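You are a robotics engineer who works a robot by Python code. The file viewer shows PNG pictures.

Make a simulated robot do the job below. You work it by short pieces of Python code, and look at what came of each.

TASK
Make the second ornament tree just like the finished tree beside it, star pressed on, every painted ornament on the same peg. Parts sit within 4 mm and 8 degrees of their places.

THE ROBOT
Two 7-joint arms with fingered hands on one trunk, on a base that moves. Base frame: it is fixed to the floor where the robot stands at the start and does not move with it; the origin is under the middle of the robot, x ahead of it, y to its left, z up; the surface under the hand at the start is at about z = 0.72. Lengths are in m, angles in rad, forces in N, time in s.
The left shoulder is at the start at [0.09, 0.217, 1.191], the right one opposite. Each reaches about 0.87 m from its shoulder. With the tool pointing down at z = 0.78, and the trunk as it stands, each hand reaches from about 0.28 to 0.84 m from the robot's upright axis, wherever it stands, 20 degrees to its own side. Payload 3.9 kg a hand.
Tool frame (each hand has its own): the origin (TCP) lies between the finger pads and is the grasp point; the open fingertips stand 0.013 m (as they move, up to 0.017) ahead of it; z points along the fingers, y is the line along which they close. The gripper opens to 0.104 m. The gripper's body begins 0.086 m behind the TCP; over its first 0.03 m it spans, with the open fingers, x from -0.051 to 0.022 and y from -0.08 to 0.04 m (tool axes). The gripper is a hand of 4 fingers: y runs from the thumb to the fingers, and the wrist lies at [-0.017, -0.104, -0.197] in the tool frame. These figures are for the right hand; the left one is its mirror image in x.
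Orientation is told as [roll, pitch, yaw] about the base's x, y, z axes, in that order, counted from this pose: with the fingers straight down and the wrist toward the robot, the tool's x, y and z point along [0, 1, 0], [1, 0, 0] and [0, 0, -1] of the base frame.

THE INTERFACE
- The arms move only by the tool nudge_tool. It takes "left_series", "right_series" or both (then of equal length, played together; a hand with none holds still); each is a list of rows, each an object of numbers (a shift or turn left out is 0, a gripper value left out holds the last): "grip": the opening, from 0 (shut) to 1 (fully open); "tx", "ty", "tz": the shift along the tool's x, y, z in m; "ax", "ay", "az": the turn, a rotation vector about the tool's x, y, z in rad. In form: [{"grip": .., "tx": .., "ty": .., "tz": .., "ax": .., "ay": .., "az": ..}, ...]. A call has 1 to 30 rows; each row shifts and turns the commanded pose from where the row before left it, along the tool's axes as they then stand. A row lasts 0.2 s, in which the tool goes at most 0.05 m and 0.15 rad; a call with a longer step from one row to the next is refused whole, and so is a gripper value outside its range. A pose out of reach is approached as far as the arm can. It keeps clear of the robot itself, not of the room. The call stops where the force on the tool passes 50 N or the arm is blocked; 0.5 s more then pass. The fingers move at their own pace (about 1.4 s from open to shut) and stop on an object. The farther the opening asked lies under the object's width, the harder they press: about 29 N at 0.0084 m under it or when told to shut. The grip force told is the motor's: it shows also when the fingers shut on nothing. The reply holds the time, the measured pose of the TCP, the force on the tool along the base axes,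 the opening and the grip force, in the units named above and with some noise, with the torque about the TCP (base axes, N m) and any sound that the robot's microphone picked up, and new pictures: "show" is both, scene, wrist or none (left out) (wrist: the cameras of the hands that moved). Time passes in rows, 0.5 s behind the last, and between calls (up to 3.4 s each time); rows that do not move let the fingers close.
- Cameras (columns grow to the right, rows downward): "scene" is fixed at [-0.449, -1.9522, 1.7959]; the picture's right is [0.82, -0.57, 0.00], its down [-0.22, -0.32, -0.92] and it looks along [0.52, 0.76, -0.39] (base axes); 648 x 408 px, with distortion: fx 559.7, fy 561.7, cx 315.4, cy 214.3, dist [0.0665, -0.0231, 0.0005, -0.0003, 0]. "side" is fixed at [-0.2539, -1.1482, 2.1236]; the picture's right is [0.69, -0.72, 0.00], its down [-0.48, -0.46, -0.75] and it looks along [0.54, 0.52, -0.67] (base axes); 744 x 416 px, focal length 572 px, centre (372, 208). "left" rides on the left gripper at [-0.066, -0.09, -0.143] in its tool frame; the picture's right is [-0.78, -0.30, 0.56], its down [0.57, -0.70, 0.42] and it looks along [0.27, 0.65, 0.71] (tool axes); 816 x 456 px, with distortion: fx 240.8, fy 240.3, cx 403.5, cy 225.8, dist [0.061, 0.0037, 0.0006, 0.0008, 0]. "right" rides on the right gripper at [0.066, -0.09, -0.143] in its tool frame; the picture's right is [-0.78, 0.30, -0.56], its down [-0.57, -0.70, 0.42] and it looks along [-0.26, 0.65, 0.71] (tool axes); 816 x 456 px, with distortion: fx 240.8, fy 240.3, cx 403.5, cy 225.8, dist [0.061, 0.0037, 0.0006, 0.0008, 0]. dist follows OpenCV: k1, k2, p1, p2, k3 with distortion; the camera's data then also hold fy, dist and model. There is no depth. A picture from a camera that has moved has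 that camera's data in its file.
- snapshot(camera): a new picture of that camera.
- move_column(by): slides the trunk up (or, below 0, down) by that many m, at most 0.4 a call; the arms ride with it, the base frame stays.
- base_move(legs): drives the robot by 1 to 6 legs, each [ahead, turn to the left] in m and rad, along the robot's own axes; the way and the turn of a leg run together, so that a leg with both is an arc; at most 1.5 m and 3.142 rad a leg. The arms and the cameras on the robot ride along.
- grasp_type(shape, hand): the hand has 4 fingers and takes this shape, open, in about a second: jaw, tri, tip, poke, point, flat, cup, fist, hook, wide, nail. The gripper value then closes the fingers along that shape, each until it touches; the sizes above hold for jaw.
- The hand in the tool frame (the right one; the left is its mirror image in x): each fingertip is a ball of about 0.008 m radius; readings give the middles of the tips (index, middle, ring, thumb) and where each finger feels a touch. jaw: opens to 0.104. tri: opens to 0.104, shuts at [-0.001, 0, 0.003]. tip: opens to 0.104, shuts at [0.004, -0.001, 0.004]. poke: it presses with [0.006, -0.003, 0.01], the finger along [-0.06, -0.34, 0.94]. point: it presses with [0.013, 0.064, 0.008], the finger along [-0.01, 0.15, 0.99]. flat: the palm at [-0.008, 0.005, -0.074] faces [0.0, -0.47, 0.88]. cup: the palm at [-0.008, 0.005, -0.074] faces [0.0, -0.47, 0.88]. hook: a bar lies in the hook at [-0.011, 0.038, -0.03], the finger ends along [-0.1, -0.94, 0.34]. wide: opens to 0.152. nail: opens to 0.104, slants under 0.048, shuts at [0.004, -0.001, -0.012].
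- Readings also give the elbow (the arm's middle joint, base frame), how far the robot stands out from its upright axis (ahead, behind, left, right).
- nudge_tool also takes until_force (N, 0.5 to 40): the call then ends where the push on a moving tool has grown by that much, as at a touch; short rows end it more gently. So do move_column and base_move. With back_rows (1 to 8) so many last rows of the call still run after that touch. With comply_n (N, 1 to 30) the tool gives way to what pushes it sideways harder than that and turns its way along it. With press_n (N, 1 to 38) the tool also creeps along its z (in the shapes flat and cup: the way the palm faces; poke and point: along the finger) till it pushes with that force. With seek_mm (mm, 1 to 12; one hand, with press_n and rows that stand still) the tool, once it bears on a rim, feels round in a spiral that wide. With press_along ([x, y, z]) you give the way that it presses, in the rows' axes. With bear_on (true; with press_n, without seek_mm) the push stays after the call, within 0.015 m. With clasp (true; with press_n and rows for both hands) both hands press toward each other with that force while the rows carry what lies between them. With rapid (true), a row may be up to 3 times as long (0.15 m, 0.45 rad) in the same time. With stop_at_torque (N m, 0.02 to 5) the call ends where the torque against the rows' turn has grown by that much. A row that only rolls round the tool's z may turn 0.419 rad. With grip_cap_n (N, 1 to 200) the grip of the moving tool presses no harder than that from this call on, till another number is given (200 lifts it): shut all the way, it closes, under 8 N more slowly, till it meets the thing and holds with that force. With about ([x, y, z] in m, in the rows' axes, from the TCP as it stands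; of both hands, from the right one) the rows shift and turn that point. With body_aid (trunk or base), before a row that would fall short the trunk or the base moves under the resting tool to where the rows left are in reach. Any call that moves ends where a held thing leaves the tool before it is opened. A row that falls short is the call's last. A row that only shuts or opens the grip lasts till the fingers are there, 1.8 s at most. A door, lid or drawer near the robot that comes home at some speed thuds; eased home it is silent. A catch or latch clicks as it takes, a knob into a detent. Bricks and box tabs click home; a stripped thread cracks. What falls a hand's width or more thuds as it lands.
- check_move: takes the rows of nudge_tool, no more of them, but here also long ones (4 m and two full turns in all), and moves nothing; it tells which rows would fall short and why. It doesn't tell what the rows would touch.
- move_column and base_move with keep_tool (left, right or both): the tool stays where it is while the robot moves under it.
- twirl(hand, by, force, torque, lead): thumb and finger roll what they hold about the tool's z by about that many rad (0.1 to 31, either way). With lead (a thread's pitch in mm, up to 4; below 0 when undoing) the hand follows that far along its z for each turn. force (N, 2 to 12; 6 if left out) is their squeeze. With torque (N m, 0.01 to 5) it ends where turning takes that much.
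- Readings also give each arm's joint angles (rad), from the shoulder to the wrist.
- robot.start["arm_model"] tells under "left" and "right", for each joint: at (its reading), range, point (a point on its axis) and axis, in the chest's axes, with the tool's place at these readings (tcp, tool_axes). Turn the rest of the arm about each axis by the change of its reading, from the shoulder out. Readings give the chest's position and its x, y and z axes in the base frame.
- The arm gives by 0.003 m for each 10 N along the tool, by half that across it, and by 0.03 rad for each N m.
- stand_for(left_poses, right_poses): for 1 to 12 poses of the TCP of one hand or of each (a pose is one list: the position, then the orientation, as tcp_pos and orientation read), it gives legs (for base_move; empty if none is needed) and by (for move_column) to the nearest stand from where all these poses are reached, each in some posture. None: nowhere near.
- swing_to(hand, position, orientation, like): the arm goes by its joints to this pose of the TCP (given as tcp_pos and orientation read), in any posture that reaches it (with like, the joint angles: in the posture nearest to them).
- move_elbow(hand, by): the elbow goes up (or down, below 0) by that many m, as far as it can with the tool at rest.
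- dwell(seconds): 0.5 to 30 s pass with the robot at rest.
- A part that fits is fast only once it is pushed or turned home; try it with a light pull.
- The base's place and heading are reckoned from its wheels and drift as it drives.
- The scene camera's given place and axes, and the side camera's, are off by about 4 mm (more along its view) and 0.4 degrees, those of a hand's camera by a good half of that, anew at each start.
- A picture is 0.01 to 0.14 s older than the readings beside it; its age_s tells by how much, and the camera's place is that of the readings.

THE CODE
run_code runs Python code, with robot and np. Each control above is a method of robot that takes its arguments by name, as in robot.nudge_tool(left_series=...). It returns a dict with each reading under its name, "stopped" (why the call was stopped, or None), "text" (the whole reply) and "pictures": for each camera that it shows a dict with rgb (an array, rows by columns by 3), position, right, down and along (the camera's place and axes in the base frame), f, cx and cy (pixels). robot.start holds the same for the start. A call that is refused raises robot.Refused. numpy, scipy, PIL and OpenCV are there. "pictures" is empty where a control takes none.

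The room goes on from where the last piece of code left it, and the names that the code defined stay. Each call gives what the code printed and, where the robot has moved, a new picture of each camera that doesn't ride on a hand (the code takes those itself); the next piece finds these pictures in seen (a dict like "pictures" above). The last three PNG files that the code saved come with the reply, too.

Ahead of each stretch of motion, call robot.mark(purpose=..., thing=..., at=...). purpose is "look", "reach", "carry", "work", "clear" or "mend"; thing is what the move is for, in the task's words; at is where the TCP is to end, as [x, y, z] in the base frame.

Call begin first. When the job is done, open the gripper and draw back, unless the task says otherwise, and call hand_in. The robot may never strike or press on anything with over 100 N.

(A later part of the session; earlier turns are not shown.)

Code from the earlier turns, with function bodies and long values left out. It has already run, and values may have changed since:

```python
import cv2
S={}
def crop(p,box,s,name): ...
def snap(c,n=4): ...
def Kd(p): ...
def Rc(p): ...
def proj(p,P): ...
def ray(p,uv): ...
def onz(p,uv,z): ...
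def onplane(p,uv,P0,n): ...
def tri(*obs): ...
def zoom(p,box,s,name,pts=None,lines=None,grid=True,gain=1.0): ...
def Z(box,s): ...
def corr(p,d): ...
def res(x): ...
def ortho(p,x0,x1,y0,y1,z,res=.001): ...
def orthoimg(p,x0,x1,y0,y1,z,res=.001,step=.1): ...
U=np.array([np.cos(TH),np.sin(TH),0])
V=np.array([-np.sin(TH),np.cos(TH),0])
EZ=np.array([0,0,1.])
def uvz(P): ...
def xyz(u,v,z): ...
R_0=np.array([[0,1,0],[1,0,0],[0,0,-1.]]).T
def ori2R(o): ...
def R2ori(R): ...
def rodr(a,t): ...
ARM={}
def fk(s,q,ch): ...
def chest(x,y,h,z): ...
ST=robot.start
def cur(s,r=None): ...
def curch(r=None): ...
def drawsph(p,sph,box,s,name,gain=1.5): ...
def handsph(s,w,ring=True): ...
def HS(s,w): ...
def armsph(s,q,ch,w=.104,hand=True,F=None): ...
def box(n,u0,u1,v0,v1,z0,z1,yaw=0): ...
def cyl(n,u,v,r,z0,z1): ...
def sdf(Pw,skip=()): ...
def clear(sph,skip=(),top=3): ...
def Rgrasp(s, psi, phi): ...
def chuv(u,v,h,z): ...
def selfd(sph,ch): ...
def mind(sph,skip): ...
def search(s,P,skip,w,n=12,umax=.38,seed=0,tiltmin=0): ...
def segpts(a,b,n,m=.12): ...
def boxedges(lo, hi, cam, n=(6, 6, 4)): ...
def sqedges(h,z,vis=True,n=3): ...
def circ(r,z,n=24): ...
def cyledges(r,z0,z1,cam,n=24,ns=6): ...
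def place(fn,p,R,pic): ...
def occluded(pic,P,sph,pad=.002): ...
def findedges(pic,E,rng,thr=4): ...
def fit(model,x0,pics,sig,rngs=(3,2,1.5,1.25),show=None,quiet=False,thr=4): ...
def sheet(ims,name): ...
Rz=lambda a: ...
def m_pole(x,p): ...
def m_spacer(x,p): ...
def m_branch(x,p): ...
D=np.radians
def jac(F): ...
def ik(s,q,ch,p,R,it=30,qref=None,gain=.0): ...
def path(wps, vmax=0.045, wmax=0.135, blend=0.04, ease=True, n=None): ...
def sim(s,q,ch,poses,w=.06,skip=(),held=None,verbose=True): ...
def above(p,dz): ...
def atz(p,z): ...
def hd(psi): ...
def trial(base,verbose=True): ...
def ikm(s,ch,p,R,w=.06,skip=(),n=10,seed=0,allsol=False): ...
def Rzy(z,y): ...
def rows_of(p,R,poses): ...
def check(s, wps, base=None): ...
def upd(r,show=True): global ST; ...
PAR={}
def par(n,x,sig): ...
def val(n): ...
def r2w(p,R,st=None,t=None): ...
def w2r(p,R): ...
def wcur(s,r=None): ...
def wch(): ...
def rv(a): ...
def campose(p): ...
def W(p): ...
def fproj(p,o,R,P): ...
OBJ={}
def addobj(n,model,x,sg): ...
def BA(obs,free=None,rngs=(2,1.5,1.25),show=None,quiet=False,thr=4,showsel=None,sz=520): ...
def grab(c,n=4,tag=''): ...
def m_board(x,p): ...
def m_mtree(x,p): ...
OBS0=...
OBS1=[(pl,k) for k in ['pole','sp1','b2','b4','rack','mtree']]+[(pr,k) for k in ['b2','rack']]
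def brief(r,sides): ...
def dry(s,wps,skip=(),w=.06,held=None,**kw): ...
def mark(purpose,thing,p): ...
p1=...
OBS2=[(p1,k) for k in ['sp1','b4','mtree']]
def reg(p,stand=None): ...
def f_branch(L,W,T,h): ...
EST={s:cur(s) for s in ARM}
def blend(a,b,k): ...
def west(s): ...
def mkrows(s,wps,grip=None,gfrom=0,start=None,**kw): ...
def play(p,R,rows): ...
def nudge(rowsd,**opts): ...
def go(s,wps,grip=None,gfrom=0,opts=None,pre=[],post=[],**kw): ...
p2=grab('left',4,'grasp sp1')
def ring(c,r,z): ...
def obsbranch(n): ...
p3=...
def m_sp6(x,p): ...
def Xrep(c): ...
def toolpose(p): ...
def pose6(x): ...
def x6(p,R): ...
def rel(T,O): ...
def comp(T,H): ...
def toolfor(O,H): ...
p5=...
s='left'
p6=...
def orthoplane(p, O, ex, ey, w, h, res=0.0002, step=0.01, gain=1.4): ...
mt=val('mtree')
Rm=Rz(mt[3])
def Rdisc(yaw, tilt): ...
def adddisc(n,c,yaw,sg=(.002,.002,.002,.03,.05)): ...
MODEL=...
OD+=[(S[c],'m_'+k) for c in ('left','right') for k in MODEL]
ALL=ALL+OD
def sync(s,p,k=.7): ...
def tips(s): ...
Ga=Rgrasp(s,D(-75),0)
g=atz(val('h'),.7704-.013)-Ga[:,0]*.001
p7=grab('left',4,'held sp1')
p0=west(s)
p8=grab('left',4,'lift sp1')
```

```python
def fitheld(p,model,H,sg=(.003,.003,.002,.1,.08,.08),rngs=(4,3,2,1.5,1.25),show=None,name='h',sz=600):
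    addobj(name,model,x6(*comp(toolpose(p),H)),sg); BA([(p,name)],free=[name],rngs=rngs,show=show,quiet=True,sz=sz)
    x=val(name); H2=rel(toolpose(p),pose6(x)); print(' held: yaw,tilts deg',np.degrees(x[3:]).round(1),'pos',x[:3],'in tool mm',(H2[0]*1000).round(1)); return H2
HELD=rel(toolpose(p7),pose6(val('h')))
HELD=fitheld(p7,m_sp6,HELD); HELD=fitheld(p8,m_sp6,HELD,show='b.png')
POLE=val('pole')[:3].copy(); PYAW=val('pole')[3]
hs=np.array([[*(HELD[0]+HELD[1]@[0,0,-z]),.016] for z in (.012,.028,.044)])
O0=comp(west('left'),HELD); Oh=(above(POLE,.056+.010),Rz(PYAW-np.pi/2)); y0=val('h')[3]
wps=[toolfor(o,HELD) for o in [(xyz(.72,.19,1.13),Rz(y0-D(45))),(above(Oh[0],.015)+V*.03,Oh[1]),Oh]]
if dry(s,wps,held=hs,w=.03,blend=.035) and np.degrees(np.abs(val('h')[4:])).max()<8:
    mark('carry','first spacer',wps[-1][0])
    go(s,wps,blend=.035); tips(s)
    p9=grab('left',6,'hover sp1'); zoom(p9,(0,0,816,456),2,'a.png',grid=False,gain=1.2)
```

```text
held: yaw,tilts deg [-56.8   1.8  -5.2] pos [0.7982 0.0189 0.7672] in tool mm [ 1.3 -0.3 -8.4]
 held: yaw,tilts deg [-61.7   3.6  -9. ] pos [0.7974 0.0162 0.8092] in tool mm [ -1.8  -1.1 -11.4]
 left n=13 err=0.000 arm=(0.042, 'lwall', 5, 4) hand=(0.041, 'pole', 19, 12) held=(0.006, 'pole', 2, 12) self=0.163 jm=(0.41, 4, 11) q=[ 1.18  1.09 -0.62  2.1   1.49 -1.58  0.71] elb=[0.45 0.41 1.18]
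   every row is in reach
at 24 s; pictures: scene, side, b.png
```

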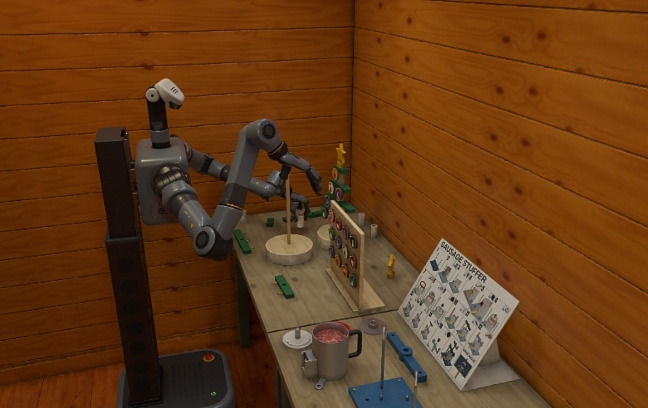

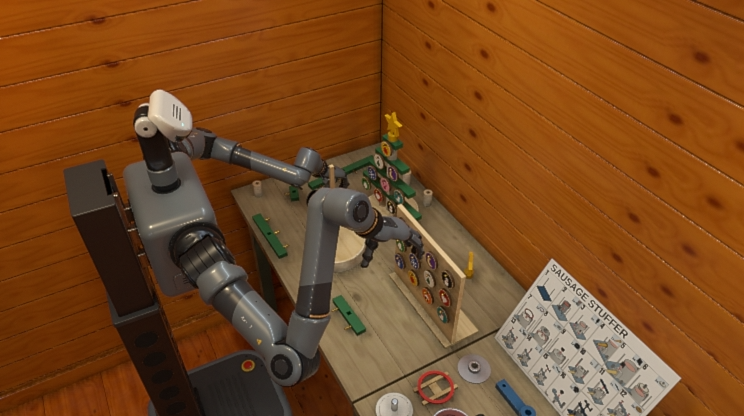

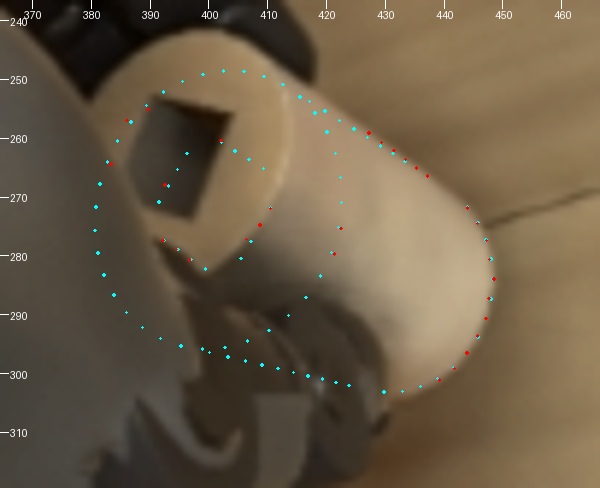

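```python
w=W(p8); n=len(HS('left',.026))
drawsph(w,w['occ'][:n-1][[i for i in range(n-1) if i<45]],(300,170,480,350),5,'a.png')
addobj('h0',m_sp6,[.7981,.019,.7704,-.8646,0,0],1e-3)
E=m_sp6(val('h0'),W(p7)); zoom(W(p7),(360,220,470,320),8,'b.png',gain=1.6,pts=E[E[:,6]>0,:3])
```

```text
at 24 s; pictures: a.png, b.png
```

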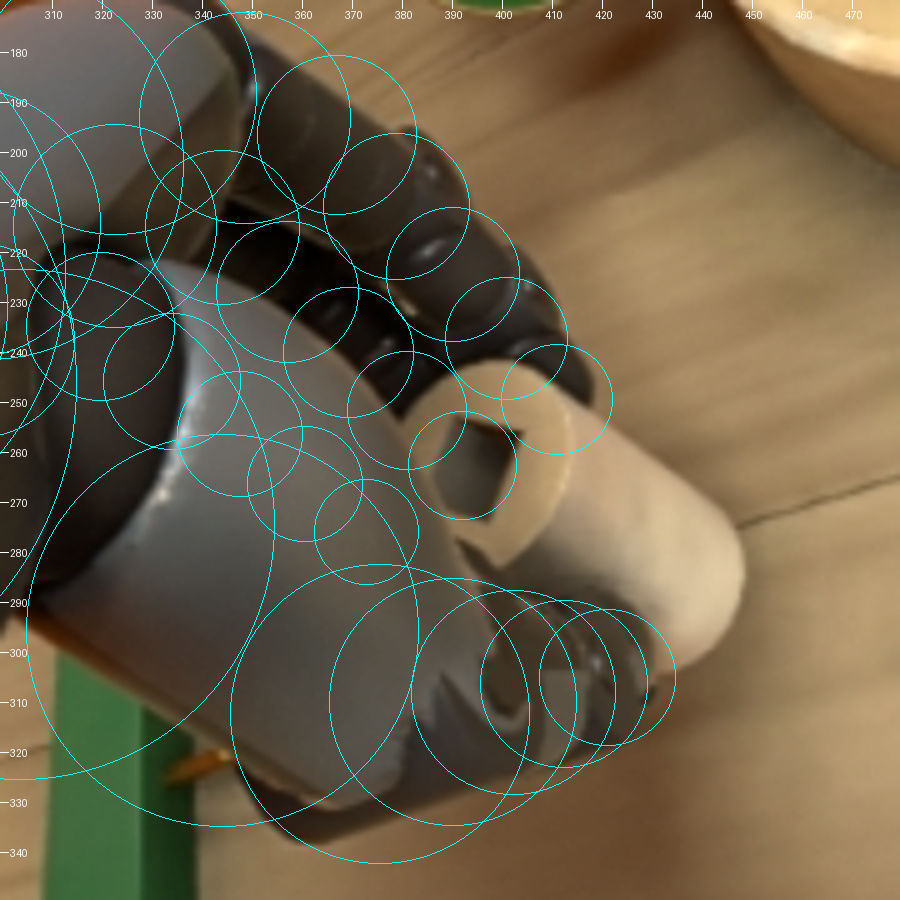

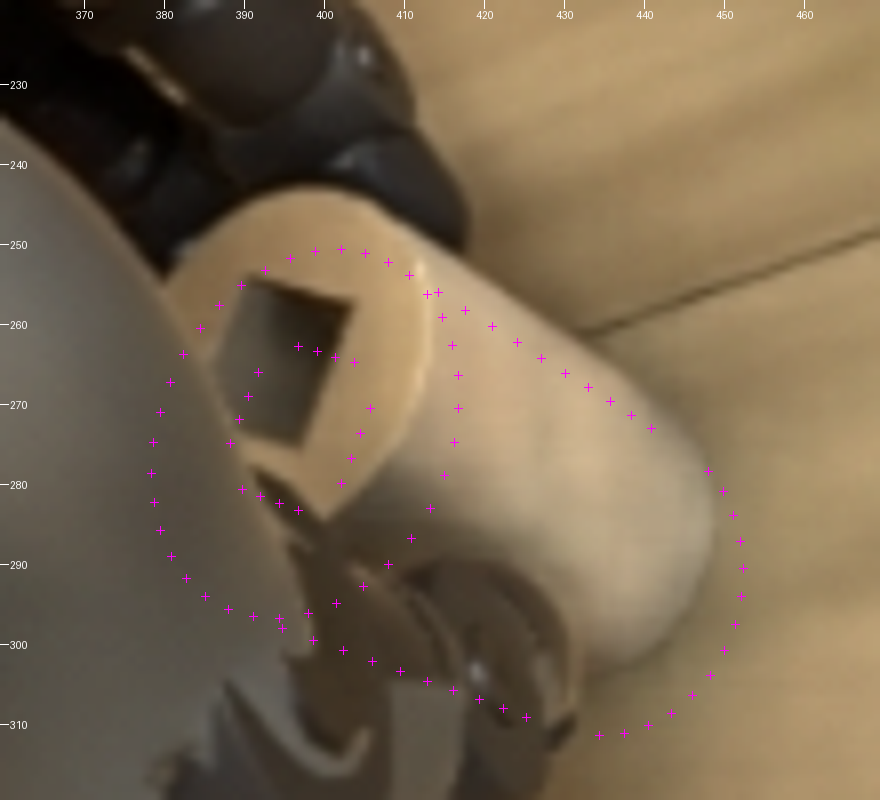

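```python
from matplotlib.path import Path as MPath
def thumbpoly(p):
    # outline of palm and thumb in the hand's own camera, by the thumb tip's place
    y=-p['st'][p['cam']+'_fingertips'][3][1]; f=(y-.0229)/.012
    A=np.array([(0,190),(300,160),(350,165),(350,228),(364,236),(380,252),(393,274),(402,283),(410,287),(420,285),(431,294),(434,310),(427,323),(362,341),(300,295),(215,400),(190,456),(0,456)],float)
    dA=np.array([(0,0)]*3+[(0,1),(1,2),(2,4),(3,7),(4,9),(6,14),(5,15),(6,16),(6,18),(6,18),(0,10)]+[(0,0)]*4,float)
    A=A+dA*f
    if p['cam']=='right': A[:,0]=807+2-A[:,0]; A[[0,-1],0]=816
    return MPath(A)
_occ=occluded
def occluded(pic,P,sph,pad=.001):
    o=_occ(pic,P,sph,pad)
    if pic.get('cam') in ARM and 'st' in pic: o=o|pic.setdefault('_tp',thumbpoly(pic)).contains_points(proj(pic,P))
    return o
def W(p):
    q=dict(p); o,R=campose(p); q['position']=o; q['right'],q['down'],q['along']=R
    if 'st' in p:
        sp=[]
        for s in ARM:
            a,Ra=toolpose(p) if s==p['cam'] else r2w(*cur(s,p['st']),p['stand']); H=HS(s,float(p['st'][s+'_width'])).copy()[:-1]
            if s==p['cam']: H=H[:24]; H[:,3]*=.9
            sp.append(np.c_[H[:,:3]@Ra.T+a,H[:,3]])
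        q['occ']=np.vstack(sp+p.get('extra',[]))
    return q
def _occ(pic,P,sph,pad=.001):
    if sph is None: return np.zeros(len(P),bool)
    o=pic['position']; Dv=P-o; L=np.linalg.norm(Dv,axis=1); Dv=Dv/L[:,None]; C=sph[:,:3]-o
    keep=np.linalg.norm(C,axis=1)>sph[:,3]+.012; C=C[keep]; r=sph[keep,3]+pad
    t=Dv@C.T; d2=(C**2).sum(1)[None]-t**2
    return ((d2<r[None]**2)&(t>0)&(t<L[:,None])).any(1)
for p in (p7,p8):
    HELD=fitheld(p,m_sp6,(np.array([0,.006,-.012]),rel(toolpose(p7),pose6(val('h0')))[1]),rngs=(3,2,1.5,1.25),show='a.png' if p is p7 else 'b.png')
    print(x6(*comp((np.zeros(3),R_0),HELD)).round(3))
```

```text
Traceback (most recent call last):
  File "code33", line 2, in <module>
    from matplotlib.path import Path as MPath
ModuleNotFoundError: No module named 'matplotlib'
at 24 s; pictures: none, as the robot has not moved
```

```python
def thumbpoly(p):
    y=-p['st'][p['cam']+'_fingertips'][3][1]; f=(y-.0229)/.012
    A=np.array([(0,190),(300,160),(350,165),(350,228),(364,236),(380,252),(393,274),(402,283),(410,287),(420,285),(431,294),(434,310),(427,323),(362,341),(300,295),(215,400),(190,456),(0,456)],float)
    dA=np.array([(0,0)]*3+[(0,1),(1,2),(2,4),(3,7),(4,9),(6,14),(5,15),(6,16),(6,18),(6,18),(0,10)]+[(0,0)]*4,float)
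    A=A+dA*f
    if p['cam']=='right': A[:,0]=807+2-A[:,0]; A[[0,-1],0]=816
    return A.astype(np.float32)
def _occ(pic,P,sph,pad=.001):
    if sph is None: return np.zeros(len(P),bool)
    o=pic['position']; Dv=P-o; L=np.linalg.norm(Dv,axis=1); Dv=Dv/L[:,None]; C=sph[:,:3]-o
    keep=np.linalg.norm(C,axis=1)>sph[:,3]+.012; C=C[keep]; r=sph[keep,3]+pad
    t=Dv@C.T; d2=(C**2).sum(1)[None]-t**2
    return ((d2<r[None]**2)&(t>0)&(t<L[:,None])).any(1)
def occluded(pic,P,sph,pad=.001):
    o=_occ(pic,P,sph,pad)
    if pic.get('cam') in ARM and 'st' in pic:
        A=thumbpoly(pic); o=o|np.array([cv2.pointPolygonTest(A,(float(u),float(v)),False)>0 for u,v in np.clip(np.nan_to_num(proj(pic,P)),-1e4,1e4)])
    return o
def W(p):
    q=dict(p); o,R=campose(p); q['position']=o; q['right'],q['down'],q['along']=R
    if 'st' in p:
        sp=[]
        for s in ARM:
            a,Ra=toolpose(p) if s==p['cam'] else r2w(*cur(s,p['st']),p['stand']); H=HS(s,float(p['st'][s+'_width'])).copy()[:-1]
            if s==p['cam']: H=H[:24]; H[:,3]*=.9
            sp.append(np.c_[H[:,:3]@Ra.T+a,H[:,3]])
        q['occ']=np.vstack(sp+p.get('extra',[]))
    return q
for p in (p7,p8):
    HELD=fitheld(p,m_sp6,(np.array([0,.006,-.012]),rel(toolpose(p7),pose6(val('h0')))[1]),rngs=(3,2,1.5,1.25),show='a.png' if p is p7 else 'b.png')
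    print('bottom in tool mm',((HELD[0]-HELD[1][:,2]*.056)*1000).round(1))
```

```text
held: yaw,tilts deg [-50.1   0.8  -0.1] pos [0.8041 0.018  0.7722] in tool mm [  0.6   5.6 -13.4]
bottom in tool mm [ 1.2  5.7 42.6]
 held: yaw,tilts deg [-48.8   1.6   0.4] pos [0.8044 0.0174 0.8123] in tool mm [ -0.3   5.8 -14.5]
bottom in tool mm [ 1.2  5.2 41.5]
at 24 s; pictures: a.png, b.png
```

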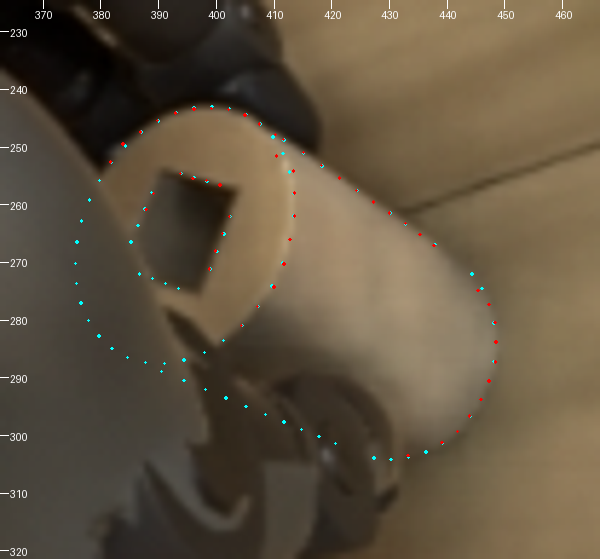

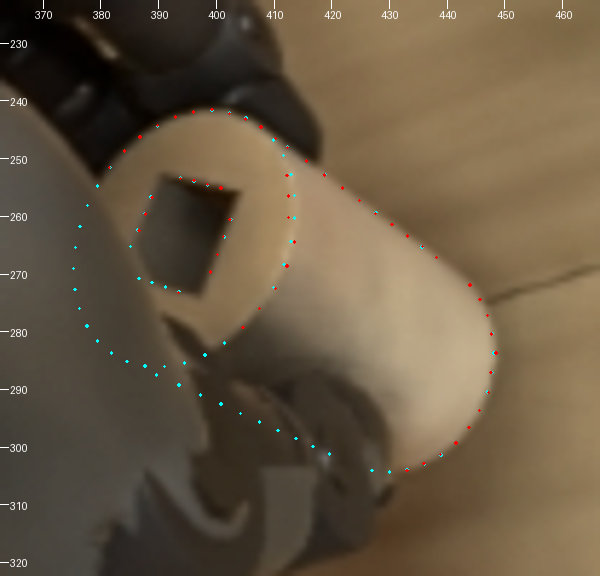

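```python
hs=np.array([[*(HELD[0]+HELD[1]@[0,0,-z]),.016] for z in (.012,.028,.044)])
O0=comp(west('left'),HELD); Oh=(above(POLE,.056+.010),Rz(PYAW-np.pi/2)); y0=val('h')[3]
wps=[toolfor(o,HELD) for o in [(xyz(.72,.19,1.13),Rz(y0-D(45))),(above(Oh[0],.015)+V*.03,Oh[1]),Oh]]
if dry(s,wps,held=hs,w=.03,blend=.035):
    mark('carry','first spacer',wps[-1][0])
    go(s,wps,blend=.035); tips(s)
    p9=grab('left',6,'hover sp1'); zoom(p9,(0,0,816,456),2,'a.png',grid=False,gain=1.2)
```

```text
left n=13 err=0.000 arm=(0.031, 'lwall', 5, 5) hand=(0.041, 'pole', 19, 12) held=(0.006, 'pole', 2, 12) self=0.168 jm=(0.31, 4, 11) q=[ 1.06  1.2  -0.55  2.2   1.51 -1.36  0.47] elb=[0.42 0.43 1.18]
   every row is in reach
  vs plan mm [ 1.8 -2.1 -1.5] deg [ 0.2 -0.1 -0.1]
left uvz [0.6579 0.0742 1.1306] F [0.7, 0.8, 0.0] T [0.01, -0.04, -0.01] w 0.0246 ff 3.7 q [ 1.06  1.19 -0.55  2.21  1.5  -1.36  0.47] elb [0.42 0.43 1.18] chz 1.1722
  t 27.1 stopped: None left_touch: [[-0.0076, 0.0155, 0.0036], [0.0085, 0.0141, 0.0043], -, [-0.0012, -0.0146, 0.0029]] left joints allow a turn about the tool's z of: [3.142, -3.142]
  tips [[-0.0087, 0.0209, 0.0037], [0.0109, 0.0183, 0.004], [0.0299, -0.0038, -0.0624], [-0.0003, -0.0221, 0.0029]] ['left_touch: [[-0.0076, 0.0155, 0.0036], [0.0085, 0.0141, 0.0043], None, [-0.0012, -0.0146, 0.0029]]']
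at 27 s; pictures: scene, side, a.png
```

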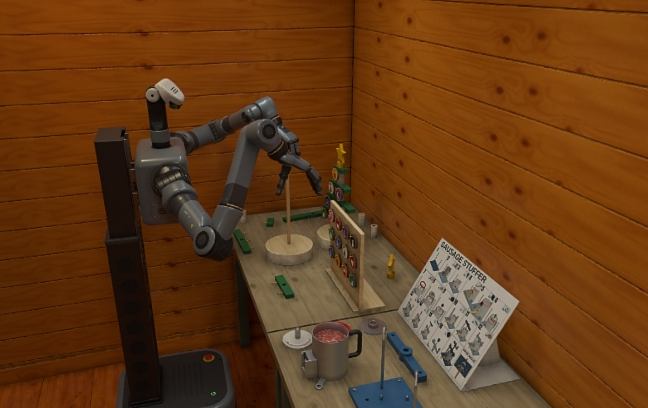

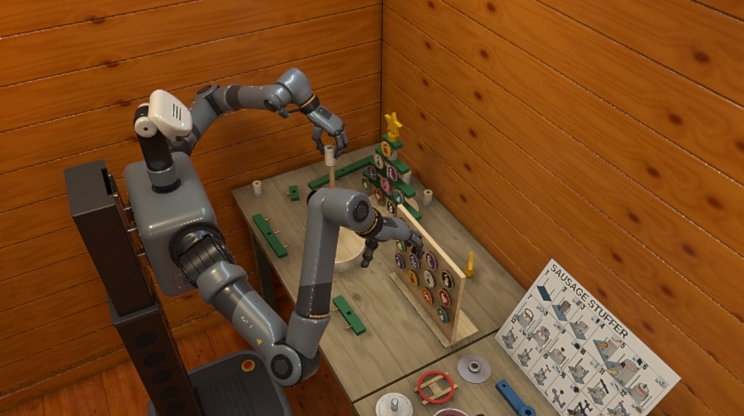

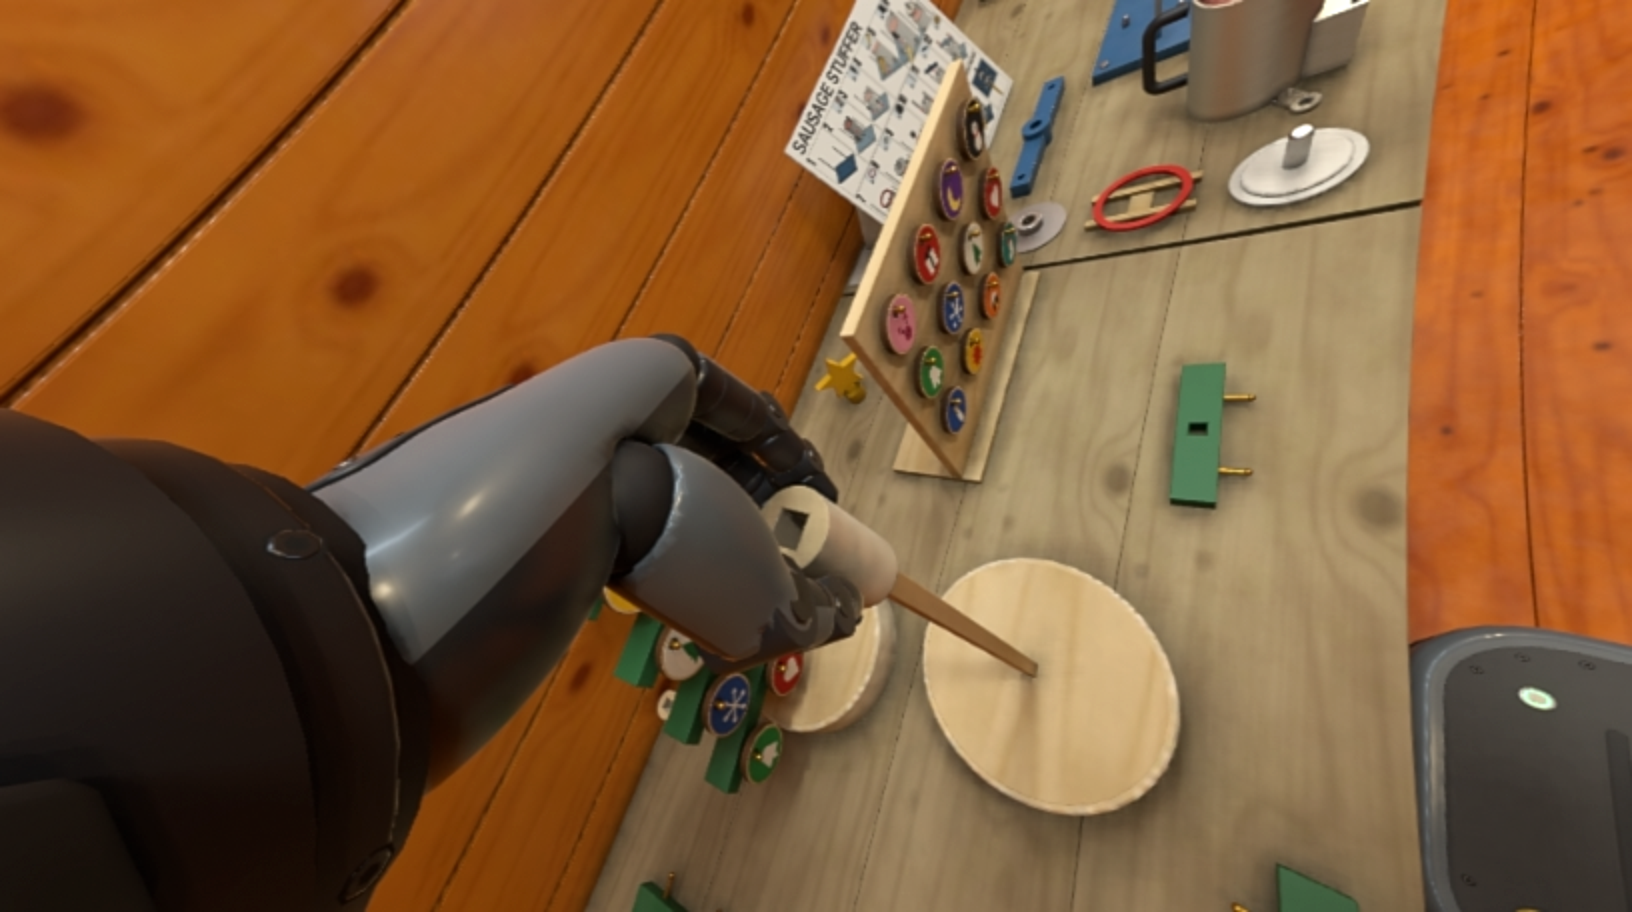

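```python
def grabfix(c,n=8):
    p=snap(c,n); p['cam']=c; reg(p,'st0'); return p
def heldsph(O,r=.016,zs=(.008,.02,.034,.048)): return np.array([[*(O[0]-O[1][:,2]*z),r] for z in zs])
Oc=comp(toolpose(p9),HELD); p9['extra']=[heldsph(Oc,.0185,(.03,.05))]
for k,(i,y) in MODEL.items():
    PAR['m_'+k]['s'][3:]=[.01,.01]
    if i>0: PAR['m_'+k]['x'][:]=PAR['m_'+k]['m'][:]=[*(np.array([val('mtree')[0],val('mtree')[1],.812+i*.0742])+Rz(val('mtree')[3])@[-.0290,y+.001,0]),val('mtree')[3],0]
O9=[(p9,k) for k in ['pole','rack','b2','mtree','m_bell','m_flake']]
BA(O9,free=['j'],rngs=(3,2),quiet=True)
ALL=ALL+O9
BA(ALL,rngs=(1.5,1.25),quiet=True); print(val('he_left'),val('pole'),val('st1'),val(p9['id']))
p9['extra']=[]
HELD=fitheld(p9,m_sp6,HELD,rngs=(3,2,1.5,1.25))
def offs(depth=.056,name='h'):
    O=pose6(val(name)); b=O[0]-O[1][:,2]*depth; d=b-val('pole')[:3]
    print(' hole mouth - pole top, uvz mm',(uvz(d)*1000).round(1),'yaw diff',np.degrees((val(name)[3]-val('pole')[3]+np.pi/4)%(np.pi/2)-np.pi/4).round(1),'tilt',np.degrees(val(name)[4:]).round(1))
offs()
ps=grabfix('side'); 
w=W(ps); E=np.vstack([m_sp6(val('h'),w),m_pole(val('pole'),w)]); i1=zoom(w,(312,138,352,192),16,None,pts=E[E[:,6]>0,:3],gain=1.2)
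w=W(p9); E=np.vstack([m_sp6(val('h'),w),m_pole(val('pole'),w)]); i2=zoom(w,(370,230,530,350),7,None,pts=E[E[:,6]>0,:3],gain=1.4); sheet([i1,i2],'a.png')
```

```text
[-0.0023 -0.      0.0032  0.0032 -0.0055  0.0012] [ 0.6512 -0.1297  1.0809 -0.341   0.0116  0.3138] [-0.0005 -0.0016 -0.0038] [ 0.0006  0.0004 -0.0014  0.0011 -0.0002 -0.0001]
 held: yaw,tilts deg [-108.1   -0.9   -0.6] pos [ 0.6509 -0.1277  1.1473] in tool mm [ -0.9   4.3 -14.8]
 hole mouth - pole top, uvz mm [-0.2  1.2 10.5] yaw diff 1.5 tilt [-0.9 -0.6]
at 27 s; pictures: a.png
```

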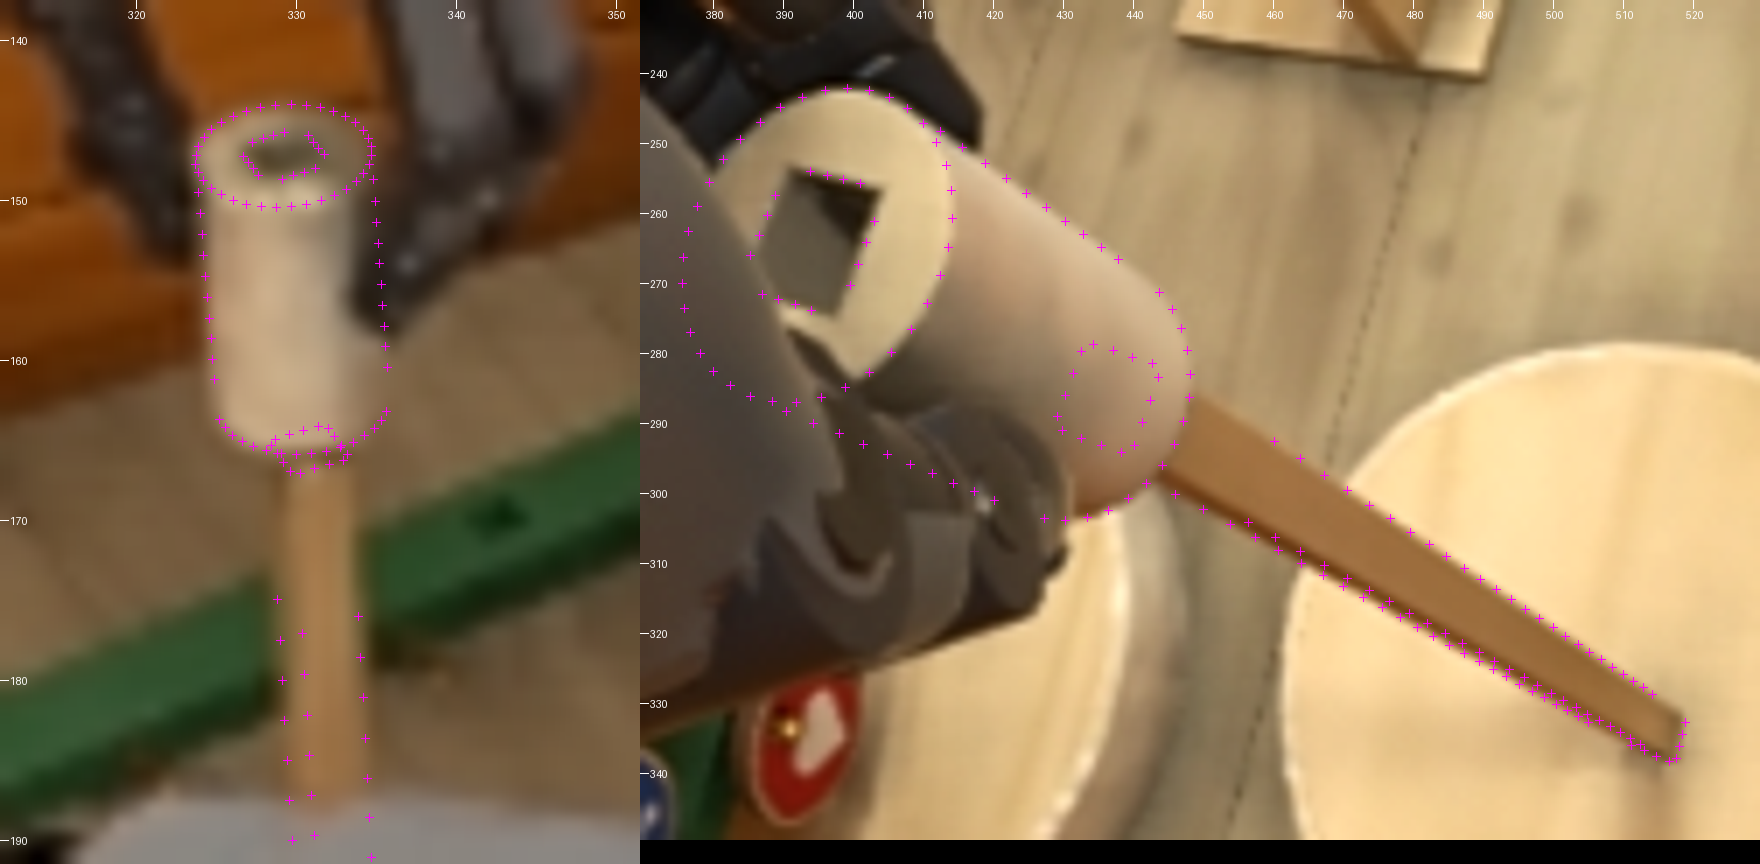

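```python
def m_ptop(x,p,z0=.006,z1=.07):
    def f(c):
        E=boxedges((-x[4]/2,-x[4]/2,-z1-.01),(x[4]/2,x[4]/2,0),c,(4,4,16)); low=(E[:,2]<-z1)&(np.abs(E[:,5])<.5); E[low,6]=0; return E
    return place(f,x[:3],Rz(x[3]),p)
OBJ['ptop']=(['pole'],lambda p:m_ptop(val('pole'),p))
PAR[ps['id']]['s'][:]=[1e-6]*3+[.001,.001,1e-6]
ps['occ']=np.vstack([W(p9)['occ'],[[*(toolpose(p9)[0]+toolpose(p9)[1]@t),.009] for t in np.array(ST['left_fingertips'])]])
ps2=dict(ps); ps2['occ']=np.vstack([heldsph(pose6(val('h')),.017,(.045,)),[[*atz(POLE,z),.03] for z in (.96,.93)]])
p9b=dict(p9); p9b['extra']=[heldsph(pose6(val('h')),.0175,(.03,.048))]
BA([(ps2,'ptop')],free=['j'],rngs=(1.5,1.25)); print(val(ps['id']))
BA([(p9b,'ptop'),(p9b,'pole'),(p9b,'rack'),(p9b,'b2')],free=['j'],rngs=(1.5,1.25)); print(val(p9['id']))
BA([(p9,'h')],free=['h'],rngs=(1.5,1.25)); offs()
BA([(p9,'h'),(ps,'h')],free=['h'],rngs=(1.5,1.25),show='a.png'); offs()
```

```text
j16:ptop:47:0.27
[ 0.      0.      0.      0.0001  0.0001 -0.    ]
j15:ptop:37:0.31 j15:pole:83:0.17 j15:rack:135:0.17 j15:b2:68:0.27
[ 0.0005  0.0006 -0.0012  0.0007 -0.0004 -0.    ]
h [ 0.651  -0.1277  1.1472 -1.8835 -0.0162 -0.0093] sd [0.0003 0.0002 0.0005 0.0315 0.0029 0.0028]
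j15:h:54:0.11
 hole mouth - pole top, uvz mm [-0.1  1.2 10.3] yaw diff 1.6 tilt [-0.9 -0.5]
h [ 0.651  -0.1278  1.1469 -1.8929 -0.0139 -0.0101] sd [0.0001 0.0001 0.0002 0.0318 0.0027 0.0025]
j15:h:54:0.16 j16:h:74:0.26
 hole mouth - pole top, uvz mm [-0.   1.2 10.1] yaw diff 1.1 tilt [-0.8 -0.6]
at 27 s; pictures: a.png
```

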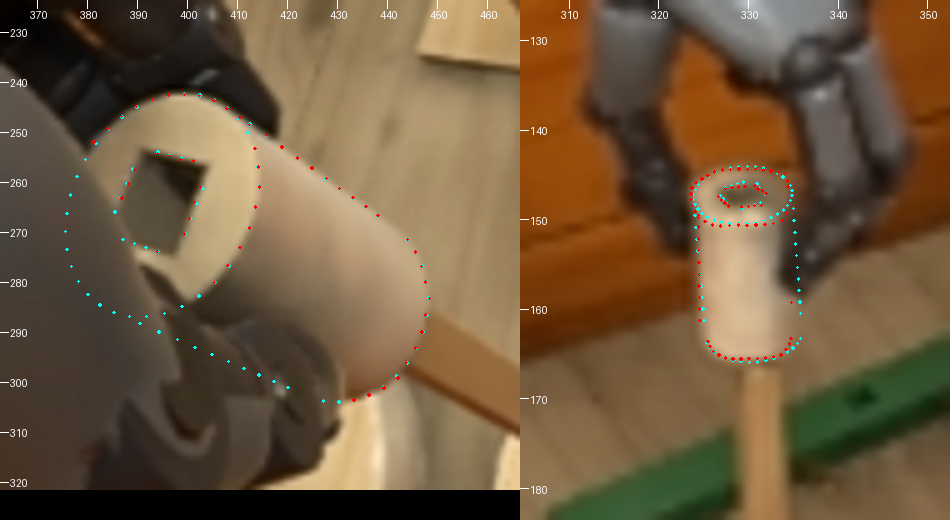

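```python
def objgo(s,Ocur,Os,**kw):
    # move so that the held thing, now at Ocur, passes through the poses Os (relative move)
    T=west(s); H=rel(T,Ocur); return go(s,[toolfor(o,H) for o in Os],**kw)
POLE=val('pole')[:3].copy(); PYAW=val('pole')[3]
Oc=pose6(val('h')); Rt=Rz(PYAW-np.pi/2); sync('left',p9)
mark('carry','first spacer',above(west(s)[0],-.04))
objgo(s,Oc,[(above(POLE,.056+.006),Rt),(above(POLE,.056-.03),Rt)],vmax=.005,blend=.002,opts=dict(until_force=2.5)); tips(s)
p10=grab('left',4,'in sp1'); H2=fitheld(p10,m_sp6,HELD,show='a.png'); offs()
```

```text
vs plan mm [-0.3 -1.4  0.2] deg [ 0.1 -0.3  0.1]
left uvz [0.6569 0.074  1.0922] F [0.8, -0.7, 0.1] T [-0.01, 0.03, -0.02] w 0.0256 ff 5.2 q [ 0.98  1.19 -0.6   2.24  1.44 -1.31  0.46] elb [0.42 0.44 1.16] chz 1.1722
  t 29.6 stopped: None left_touch: [[-0.0083, 0.0155, 0.0035], [0.0081, 0.0141, 0.0036], -, [-0.0004, -0.015, 0.0035]] left joints allow a turn about the tool's z of: [3.316, -3.142]
  tips [[-0.0087, 0.0209, 0.0037], [0.0109, 0.0183, 0.004], [0.0299, -0.0054, -0.062], [-0.0003, -0.0221, 0.0029]] ['left_touch: [[-0.0083, 0.0155, 0.0035], [0.0081, 0.0141, 0.0036], None, [-0.0004, -0.015, 0.0035]]']
 held: yaw,tilts deg [-110.1   -0.4   -0.8] pos [ 0.6514 -0.131   1.1081] in tool mm [ -0.8   4.5 -14.9]
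 hole mouth - pole top, uvz mm [  1.5  -1.3 -28.8] yaw diff -0.6 tilt [-0.4 -0.8]
at 30 s; pictures: scene, side, a.png
```

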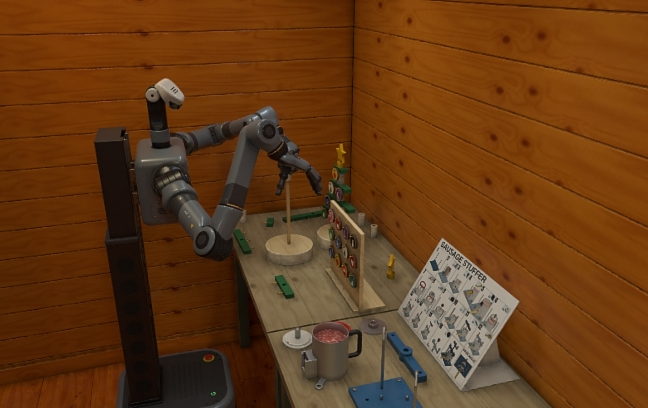

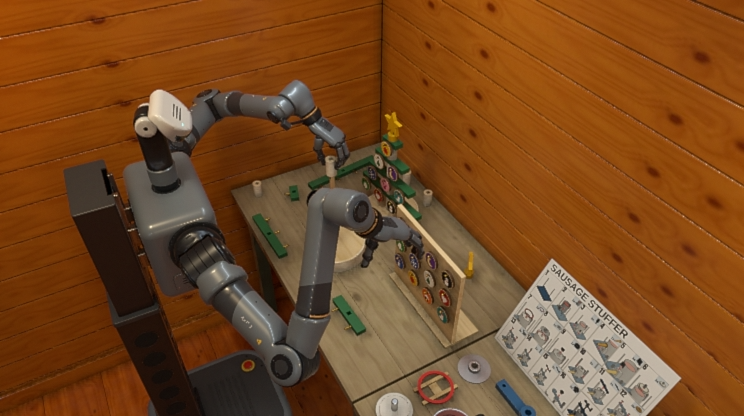

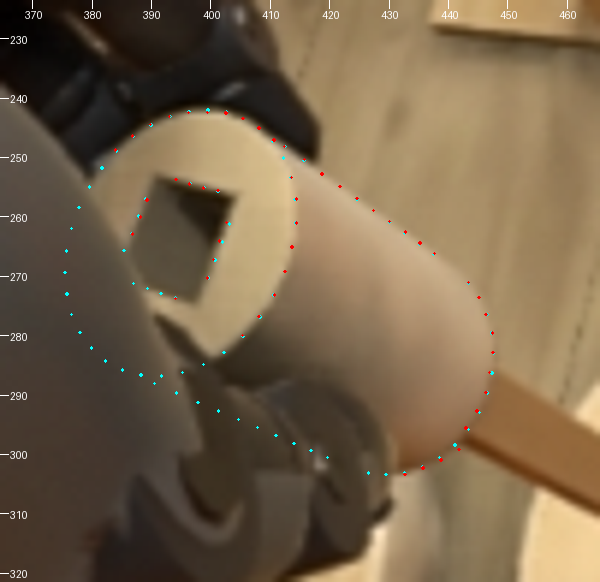

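```python
def leanpath(s,T,piv,ang,drop1,drop):
    # lean about the pinch line (through piv, tool frame) while sinking, then straight down
    p,R=T; c=p+R@piv; out=[]
    for f in (.25,.5,.75,1):
        R2=rv(R[:,1]*ang*f)@R; out.append((above(c,-drop1*f)-R2@piv,R2))
    out.append((above(c,-drop)-R2@piv,R2)); return out
ZB=val('pole')[2]-val('pole')[5]; top=val('h')[2]; drop=top-(ZB+.056)-.006; print(ZB,drop)
wps=leanpath(s,west(s),np.array([0,0,.0035]),D(-34),.035,drop)
if dry(s,wps,vmax=.025,wmax=.1,blend=.008,w=.026):
    mark('carry','first spacer',wps[-1][0])
    go(s,wps,vmax=.025,wmax=.1,blend=.008); tips(s)
    p11=grab('left',4,'down sp1'); zoom(p11,(280,100,680,420),3,'a.png',gain=1.3)
```

```text
0.7670285749869009 0.27902692218683367
 left n=18 err=0.000 arm=(0.064, 'lwall', 5, 2) hand=(0.002, 'pole', 7, 1) held=(9,) self=0.151 jm=(0.3, 4, 0) q=[ 0.51  0.9  -0.7   1.73  1.67 -0.96 -0.08] elb=[0.38 0.41 1.02]
   every row is in reach
  vs plan mm [-1.  -0.3 -0.1] deg [-0.1 -0.   0.1]
left uvz [0.6576 0.0759 0.8123] F [3.1, -2.7, 1.9] T [0.0, -0.07, 0.02] w 0.026 ff 9.3 q [ 0.51  0.9  -0.7   1.74  1.67 -0.96 -0.07] elb [0.37 0.41 1.02] chz 1.1721
  t 33.7 stopped: None left_touch: [[-0.008, 0.0162, 0.0035], [0.0083, 0.0152, 0.0067], -, [0.0001, -0.0148, 0.0027]] left joints allow a turn about the tool's z of: [1.571, -3.316]
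  tips [[-0.0087, 0.0209, 0.0037], [0.0109, 0.0183, 0.004], [0.0302, -0.0035, -0.063], [-0.0005, -0.021, 0.0024]] ['left_touch: [[-0.008, 0.0162, 0.0035], [0.0083, 0.0152, 0.0067], None, [0.0001, -0.0148, 0.0027]]']
at 34 s; pictures: scene, side, a.png
```

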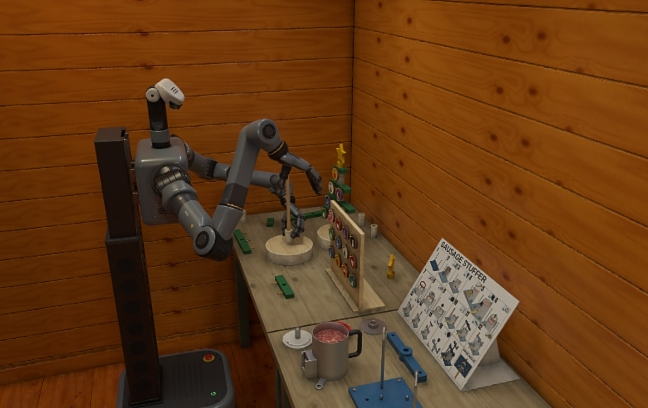

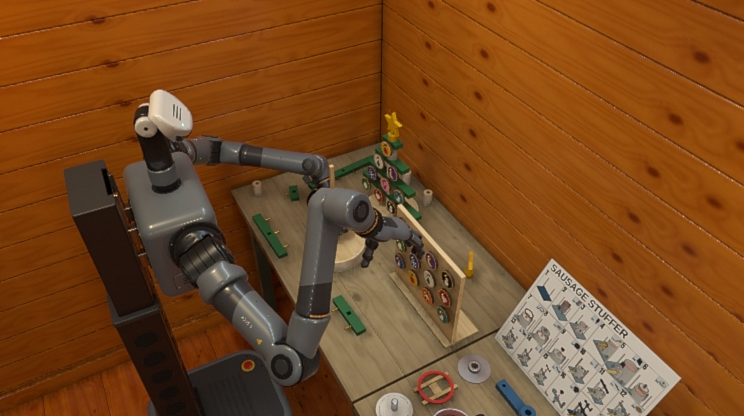

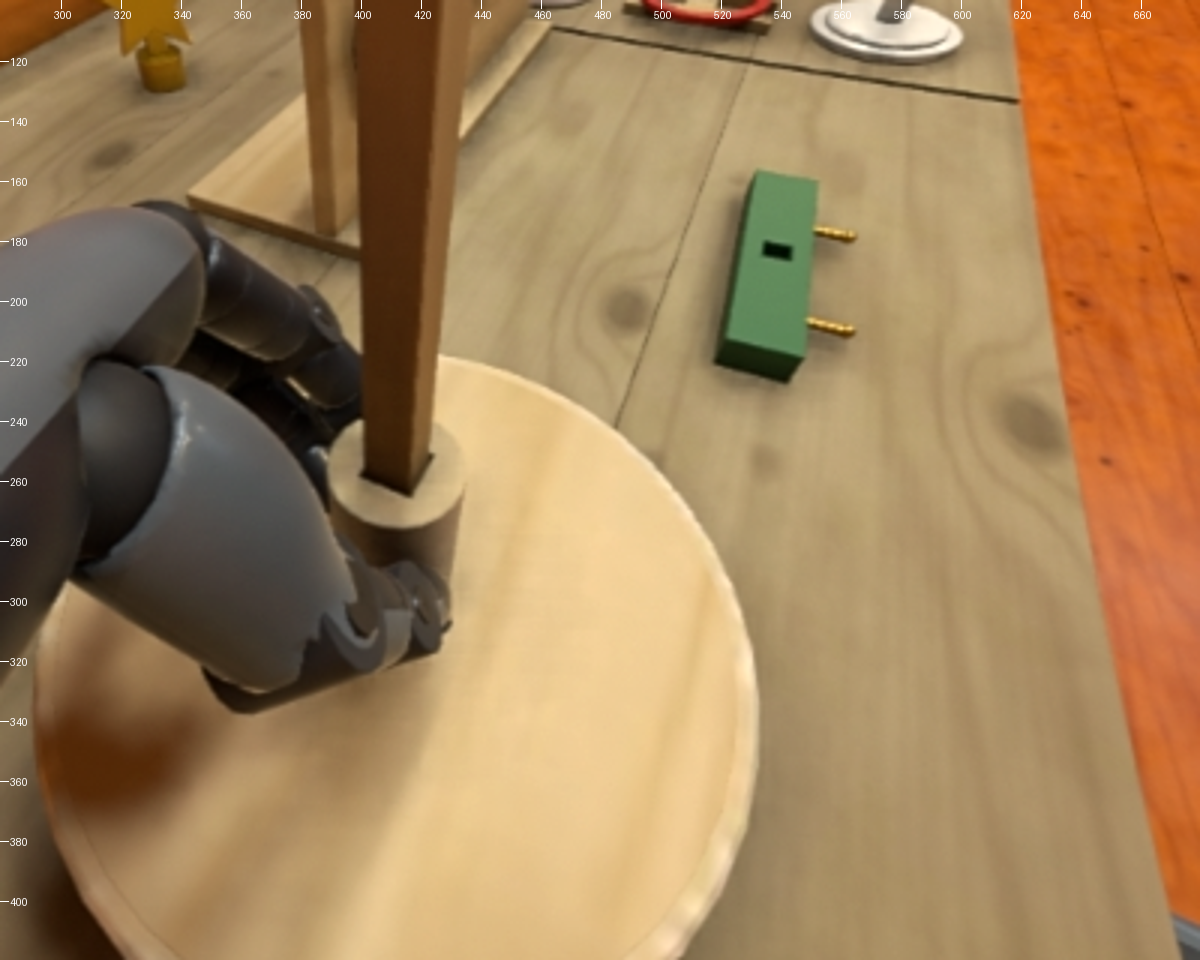

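```python
p0=west(s); go(s,[(above(p0[0],-.005),p0[1])],n=1)
mark('clear','first spacer',p0[0])
upd(robot.grasp_type(shape='jaw',hand='left'),False); brief(ST,[s])
x=val('b4'); Rb=Rz(x[3])   # local x across (pegs at -x or +x), local y along
pegdir=np.array([np.cos(D(-100)),np.sin(D(-100)),0]); nb=Rb[:,0]*np.sign(Rb[:,0]@pegdir)
Gb=np.c_[np.cross(-nb,-EZ),-nb,-EZ]; g=atz(x,.7295)+Gb[:,0]*.062; pre=above(g,.05); print(uvz(g),uvz(Gb[:,0]))
p0=west(s); h=p0[1][:,2].copy(); h[2]=0; h/=np.linalg.norm(h)
wps=[(p0[0]-h*.05+[0,0,.03],p0[1]),(xyz(.72,.27,.89),Rgrasp(s,D(-80),D(12))),(above(pre,.04)-U*.03-V*.02,Rgrasp(s,D(-8),0)),(pre,Gb)]
if dry(s,wps,w=.08,blend=.03):
    mark('reach','four-peg branch',pre)
    go(s,wps,grip=.52,gfrom=5,blend=.03); tips(s)
    p12=grab('left',6,'pre b4'); zoom(p12,(0,0,816,456),2,'a.png',grid=False,gain=1.2)
```

```text
vs plan mm [ 0.4 -0.3 -0.2] deg [0.1 0.2 0. ]
left uvz [0.6586 0.0758 0.8072] F [1.9, -1.7, 1.0] T [-0.02, -0.06, 0.02] w 0.026 ff 9.0 q [ 0.51  0.89 -0.7   1.73  1.67 -0.96 -0.08] elb [0.37 0.41 1.02] chz 1.1721
  t 34.1 stopped: None left_touch: [[-0.0081, 0.0167, 0.003], [0.008, 0.015, 0.007], -, [-0.0008, -0.0158, 0.0031]] left joints allow a turn about the tool's z of: [1.571, -3.316]
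left uvz [0.6566 0.0754 0.8077] F [0.6, 0.0, -0.1] T [-0.01, 0.01, -0.03] w 0.0937 ff 0.1 q [ 0.51  0.89 -0.7   1.73  1.67 -0.96 -0.08] elb [0.37 0.41 1.02] chz 1.1721
  t 35.0 stopped: None
[0.8119 0.4314 0.7295] [-0.9916 -0.1296  0.    ]
 left n=23 err=0.000 arm=(0.02, 'lwall', 5, 9) hand=(0.022, 'base2', 31, 0) held=(9,) self=0.123 jm=(0.36, 6, 19) q=[ 0.88  0.63 -0.85  0.75  0.52 -1.56  2.01] elb=[0.47 0.32 1.04]
   every row is in reach
  vs plan mm [-1.5 -0.2  0.1] deg [-0.3  0.   0. ]
left uvz [0.8104 0.4312 0.7796] F [1.2, -1.5, 0.5] T [-0.03, -0.01, 0.01] w 0.0543 ff 0.0 q [ 0.87  0.63 -0.82  0.77  0.5  -1.57  2.  ] elb [0.46 0.33 1.04] chz 1.1738
  t 40.3 stopped: None left joints allow a turn about the tool's z of: [2.443, -0.175]
  tips [[-0.0104, 0.0341, 0.0044], [0.0108, 0.0349, 0.0044], [0.0329, 0.0348, 0.0005], [-0.0006, -0.0359, 0.0027]] []
at 40 s; pictures: scene, side, a.png
```

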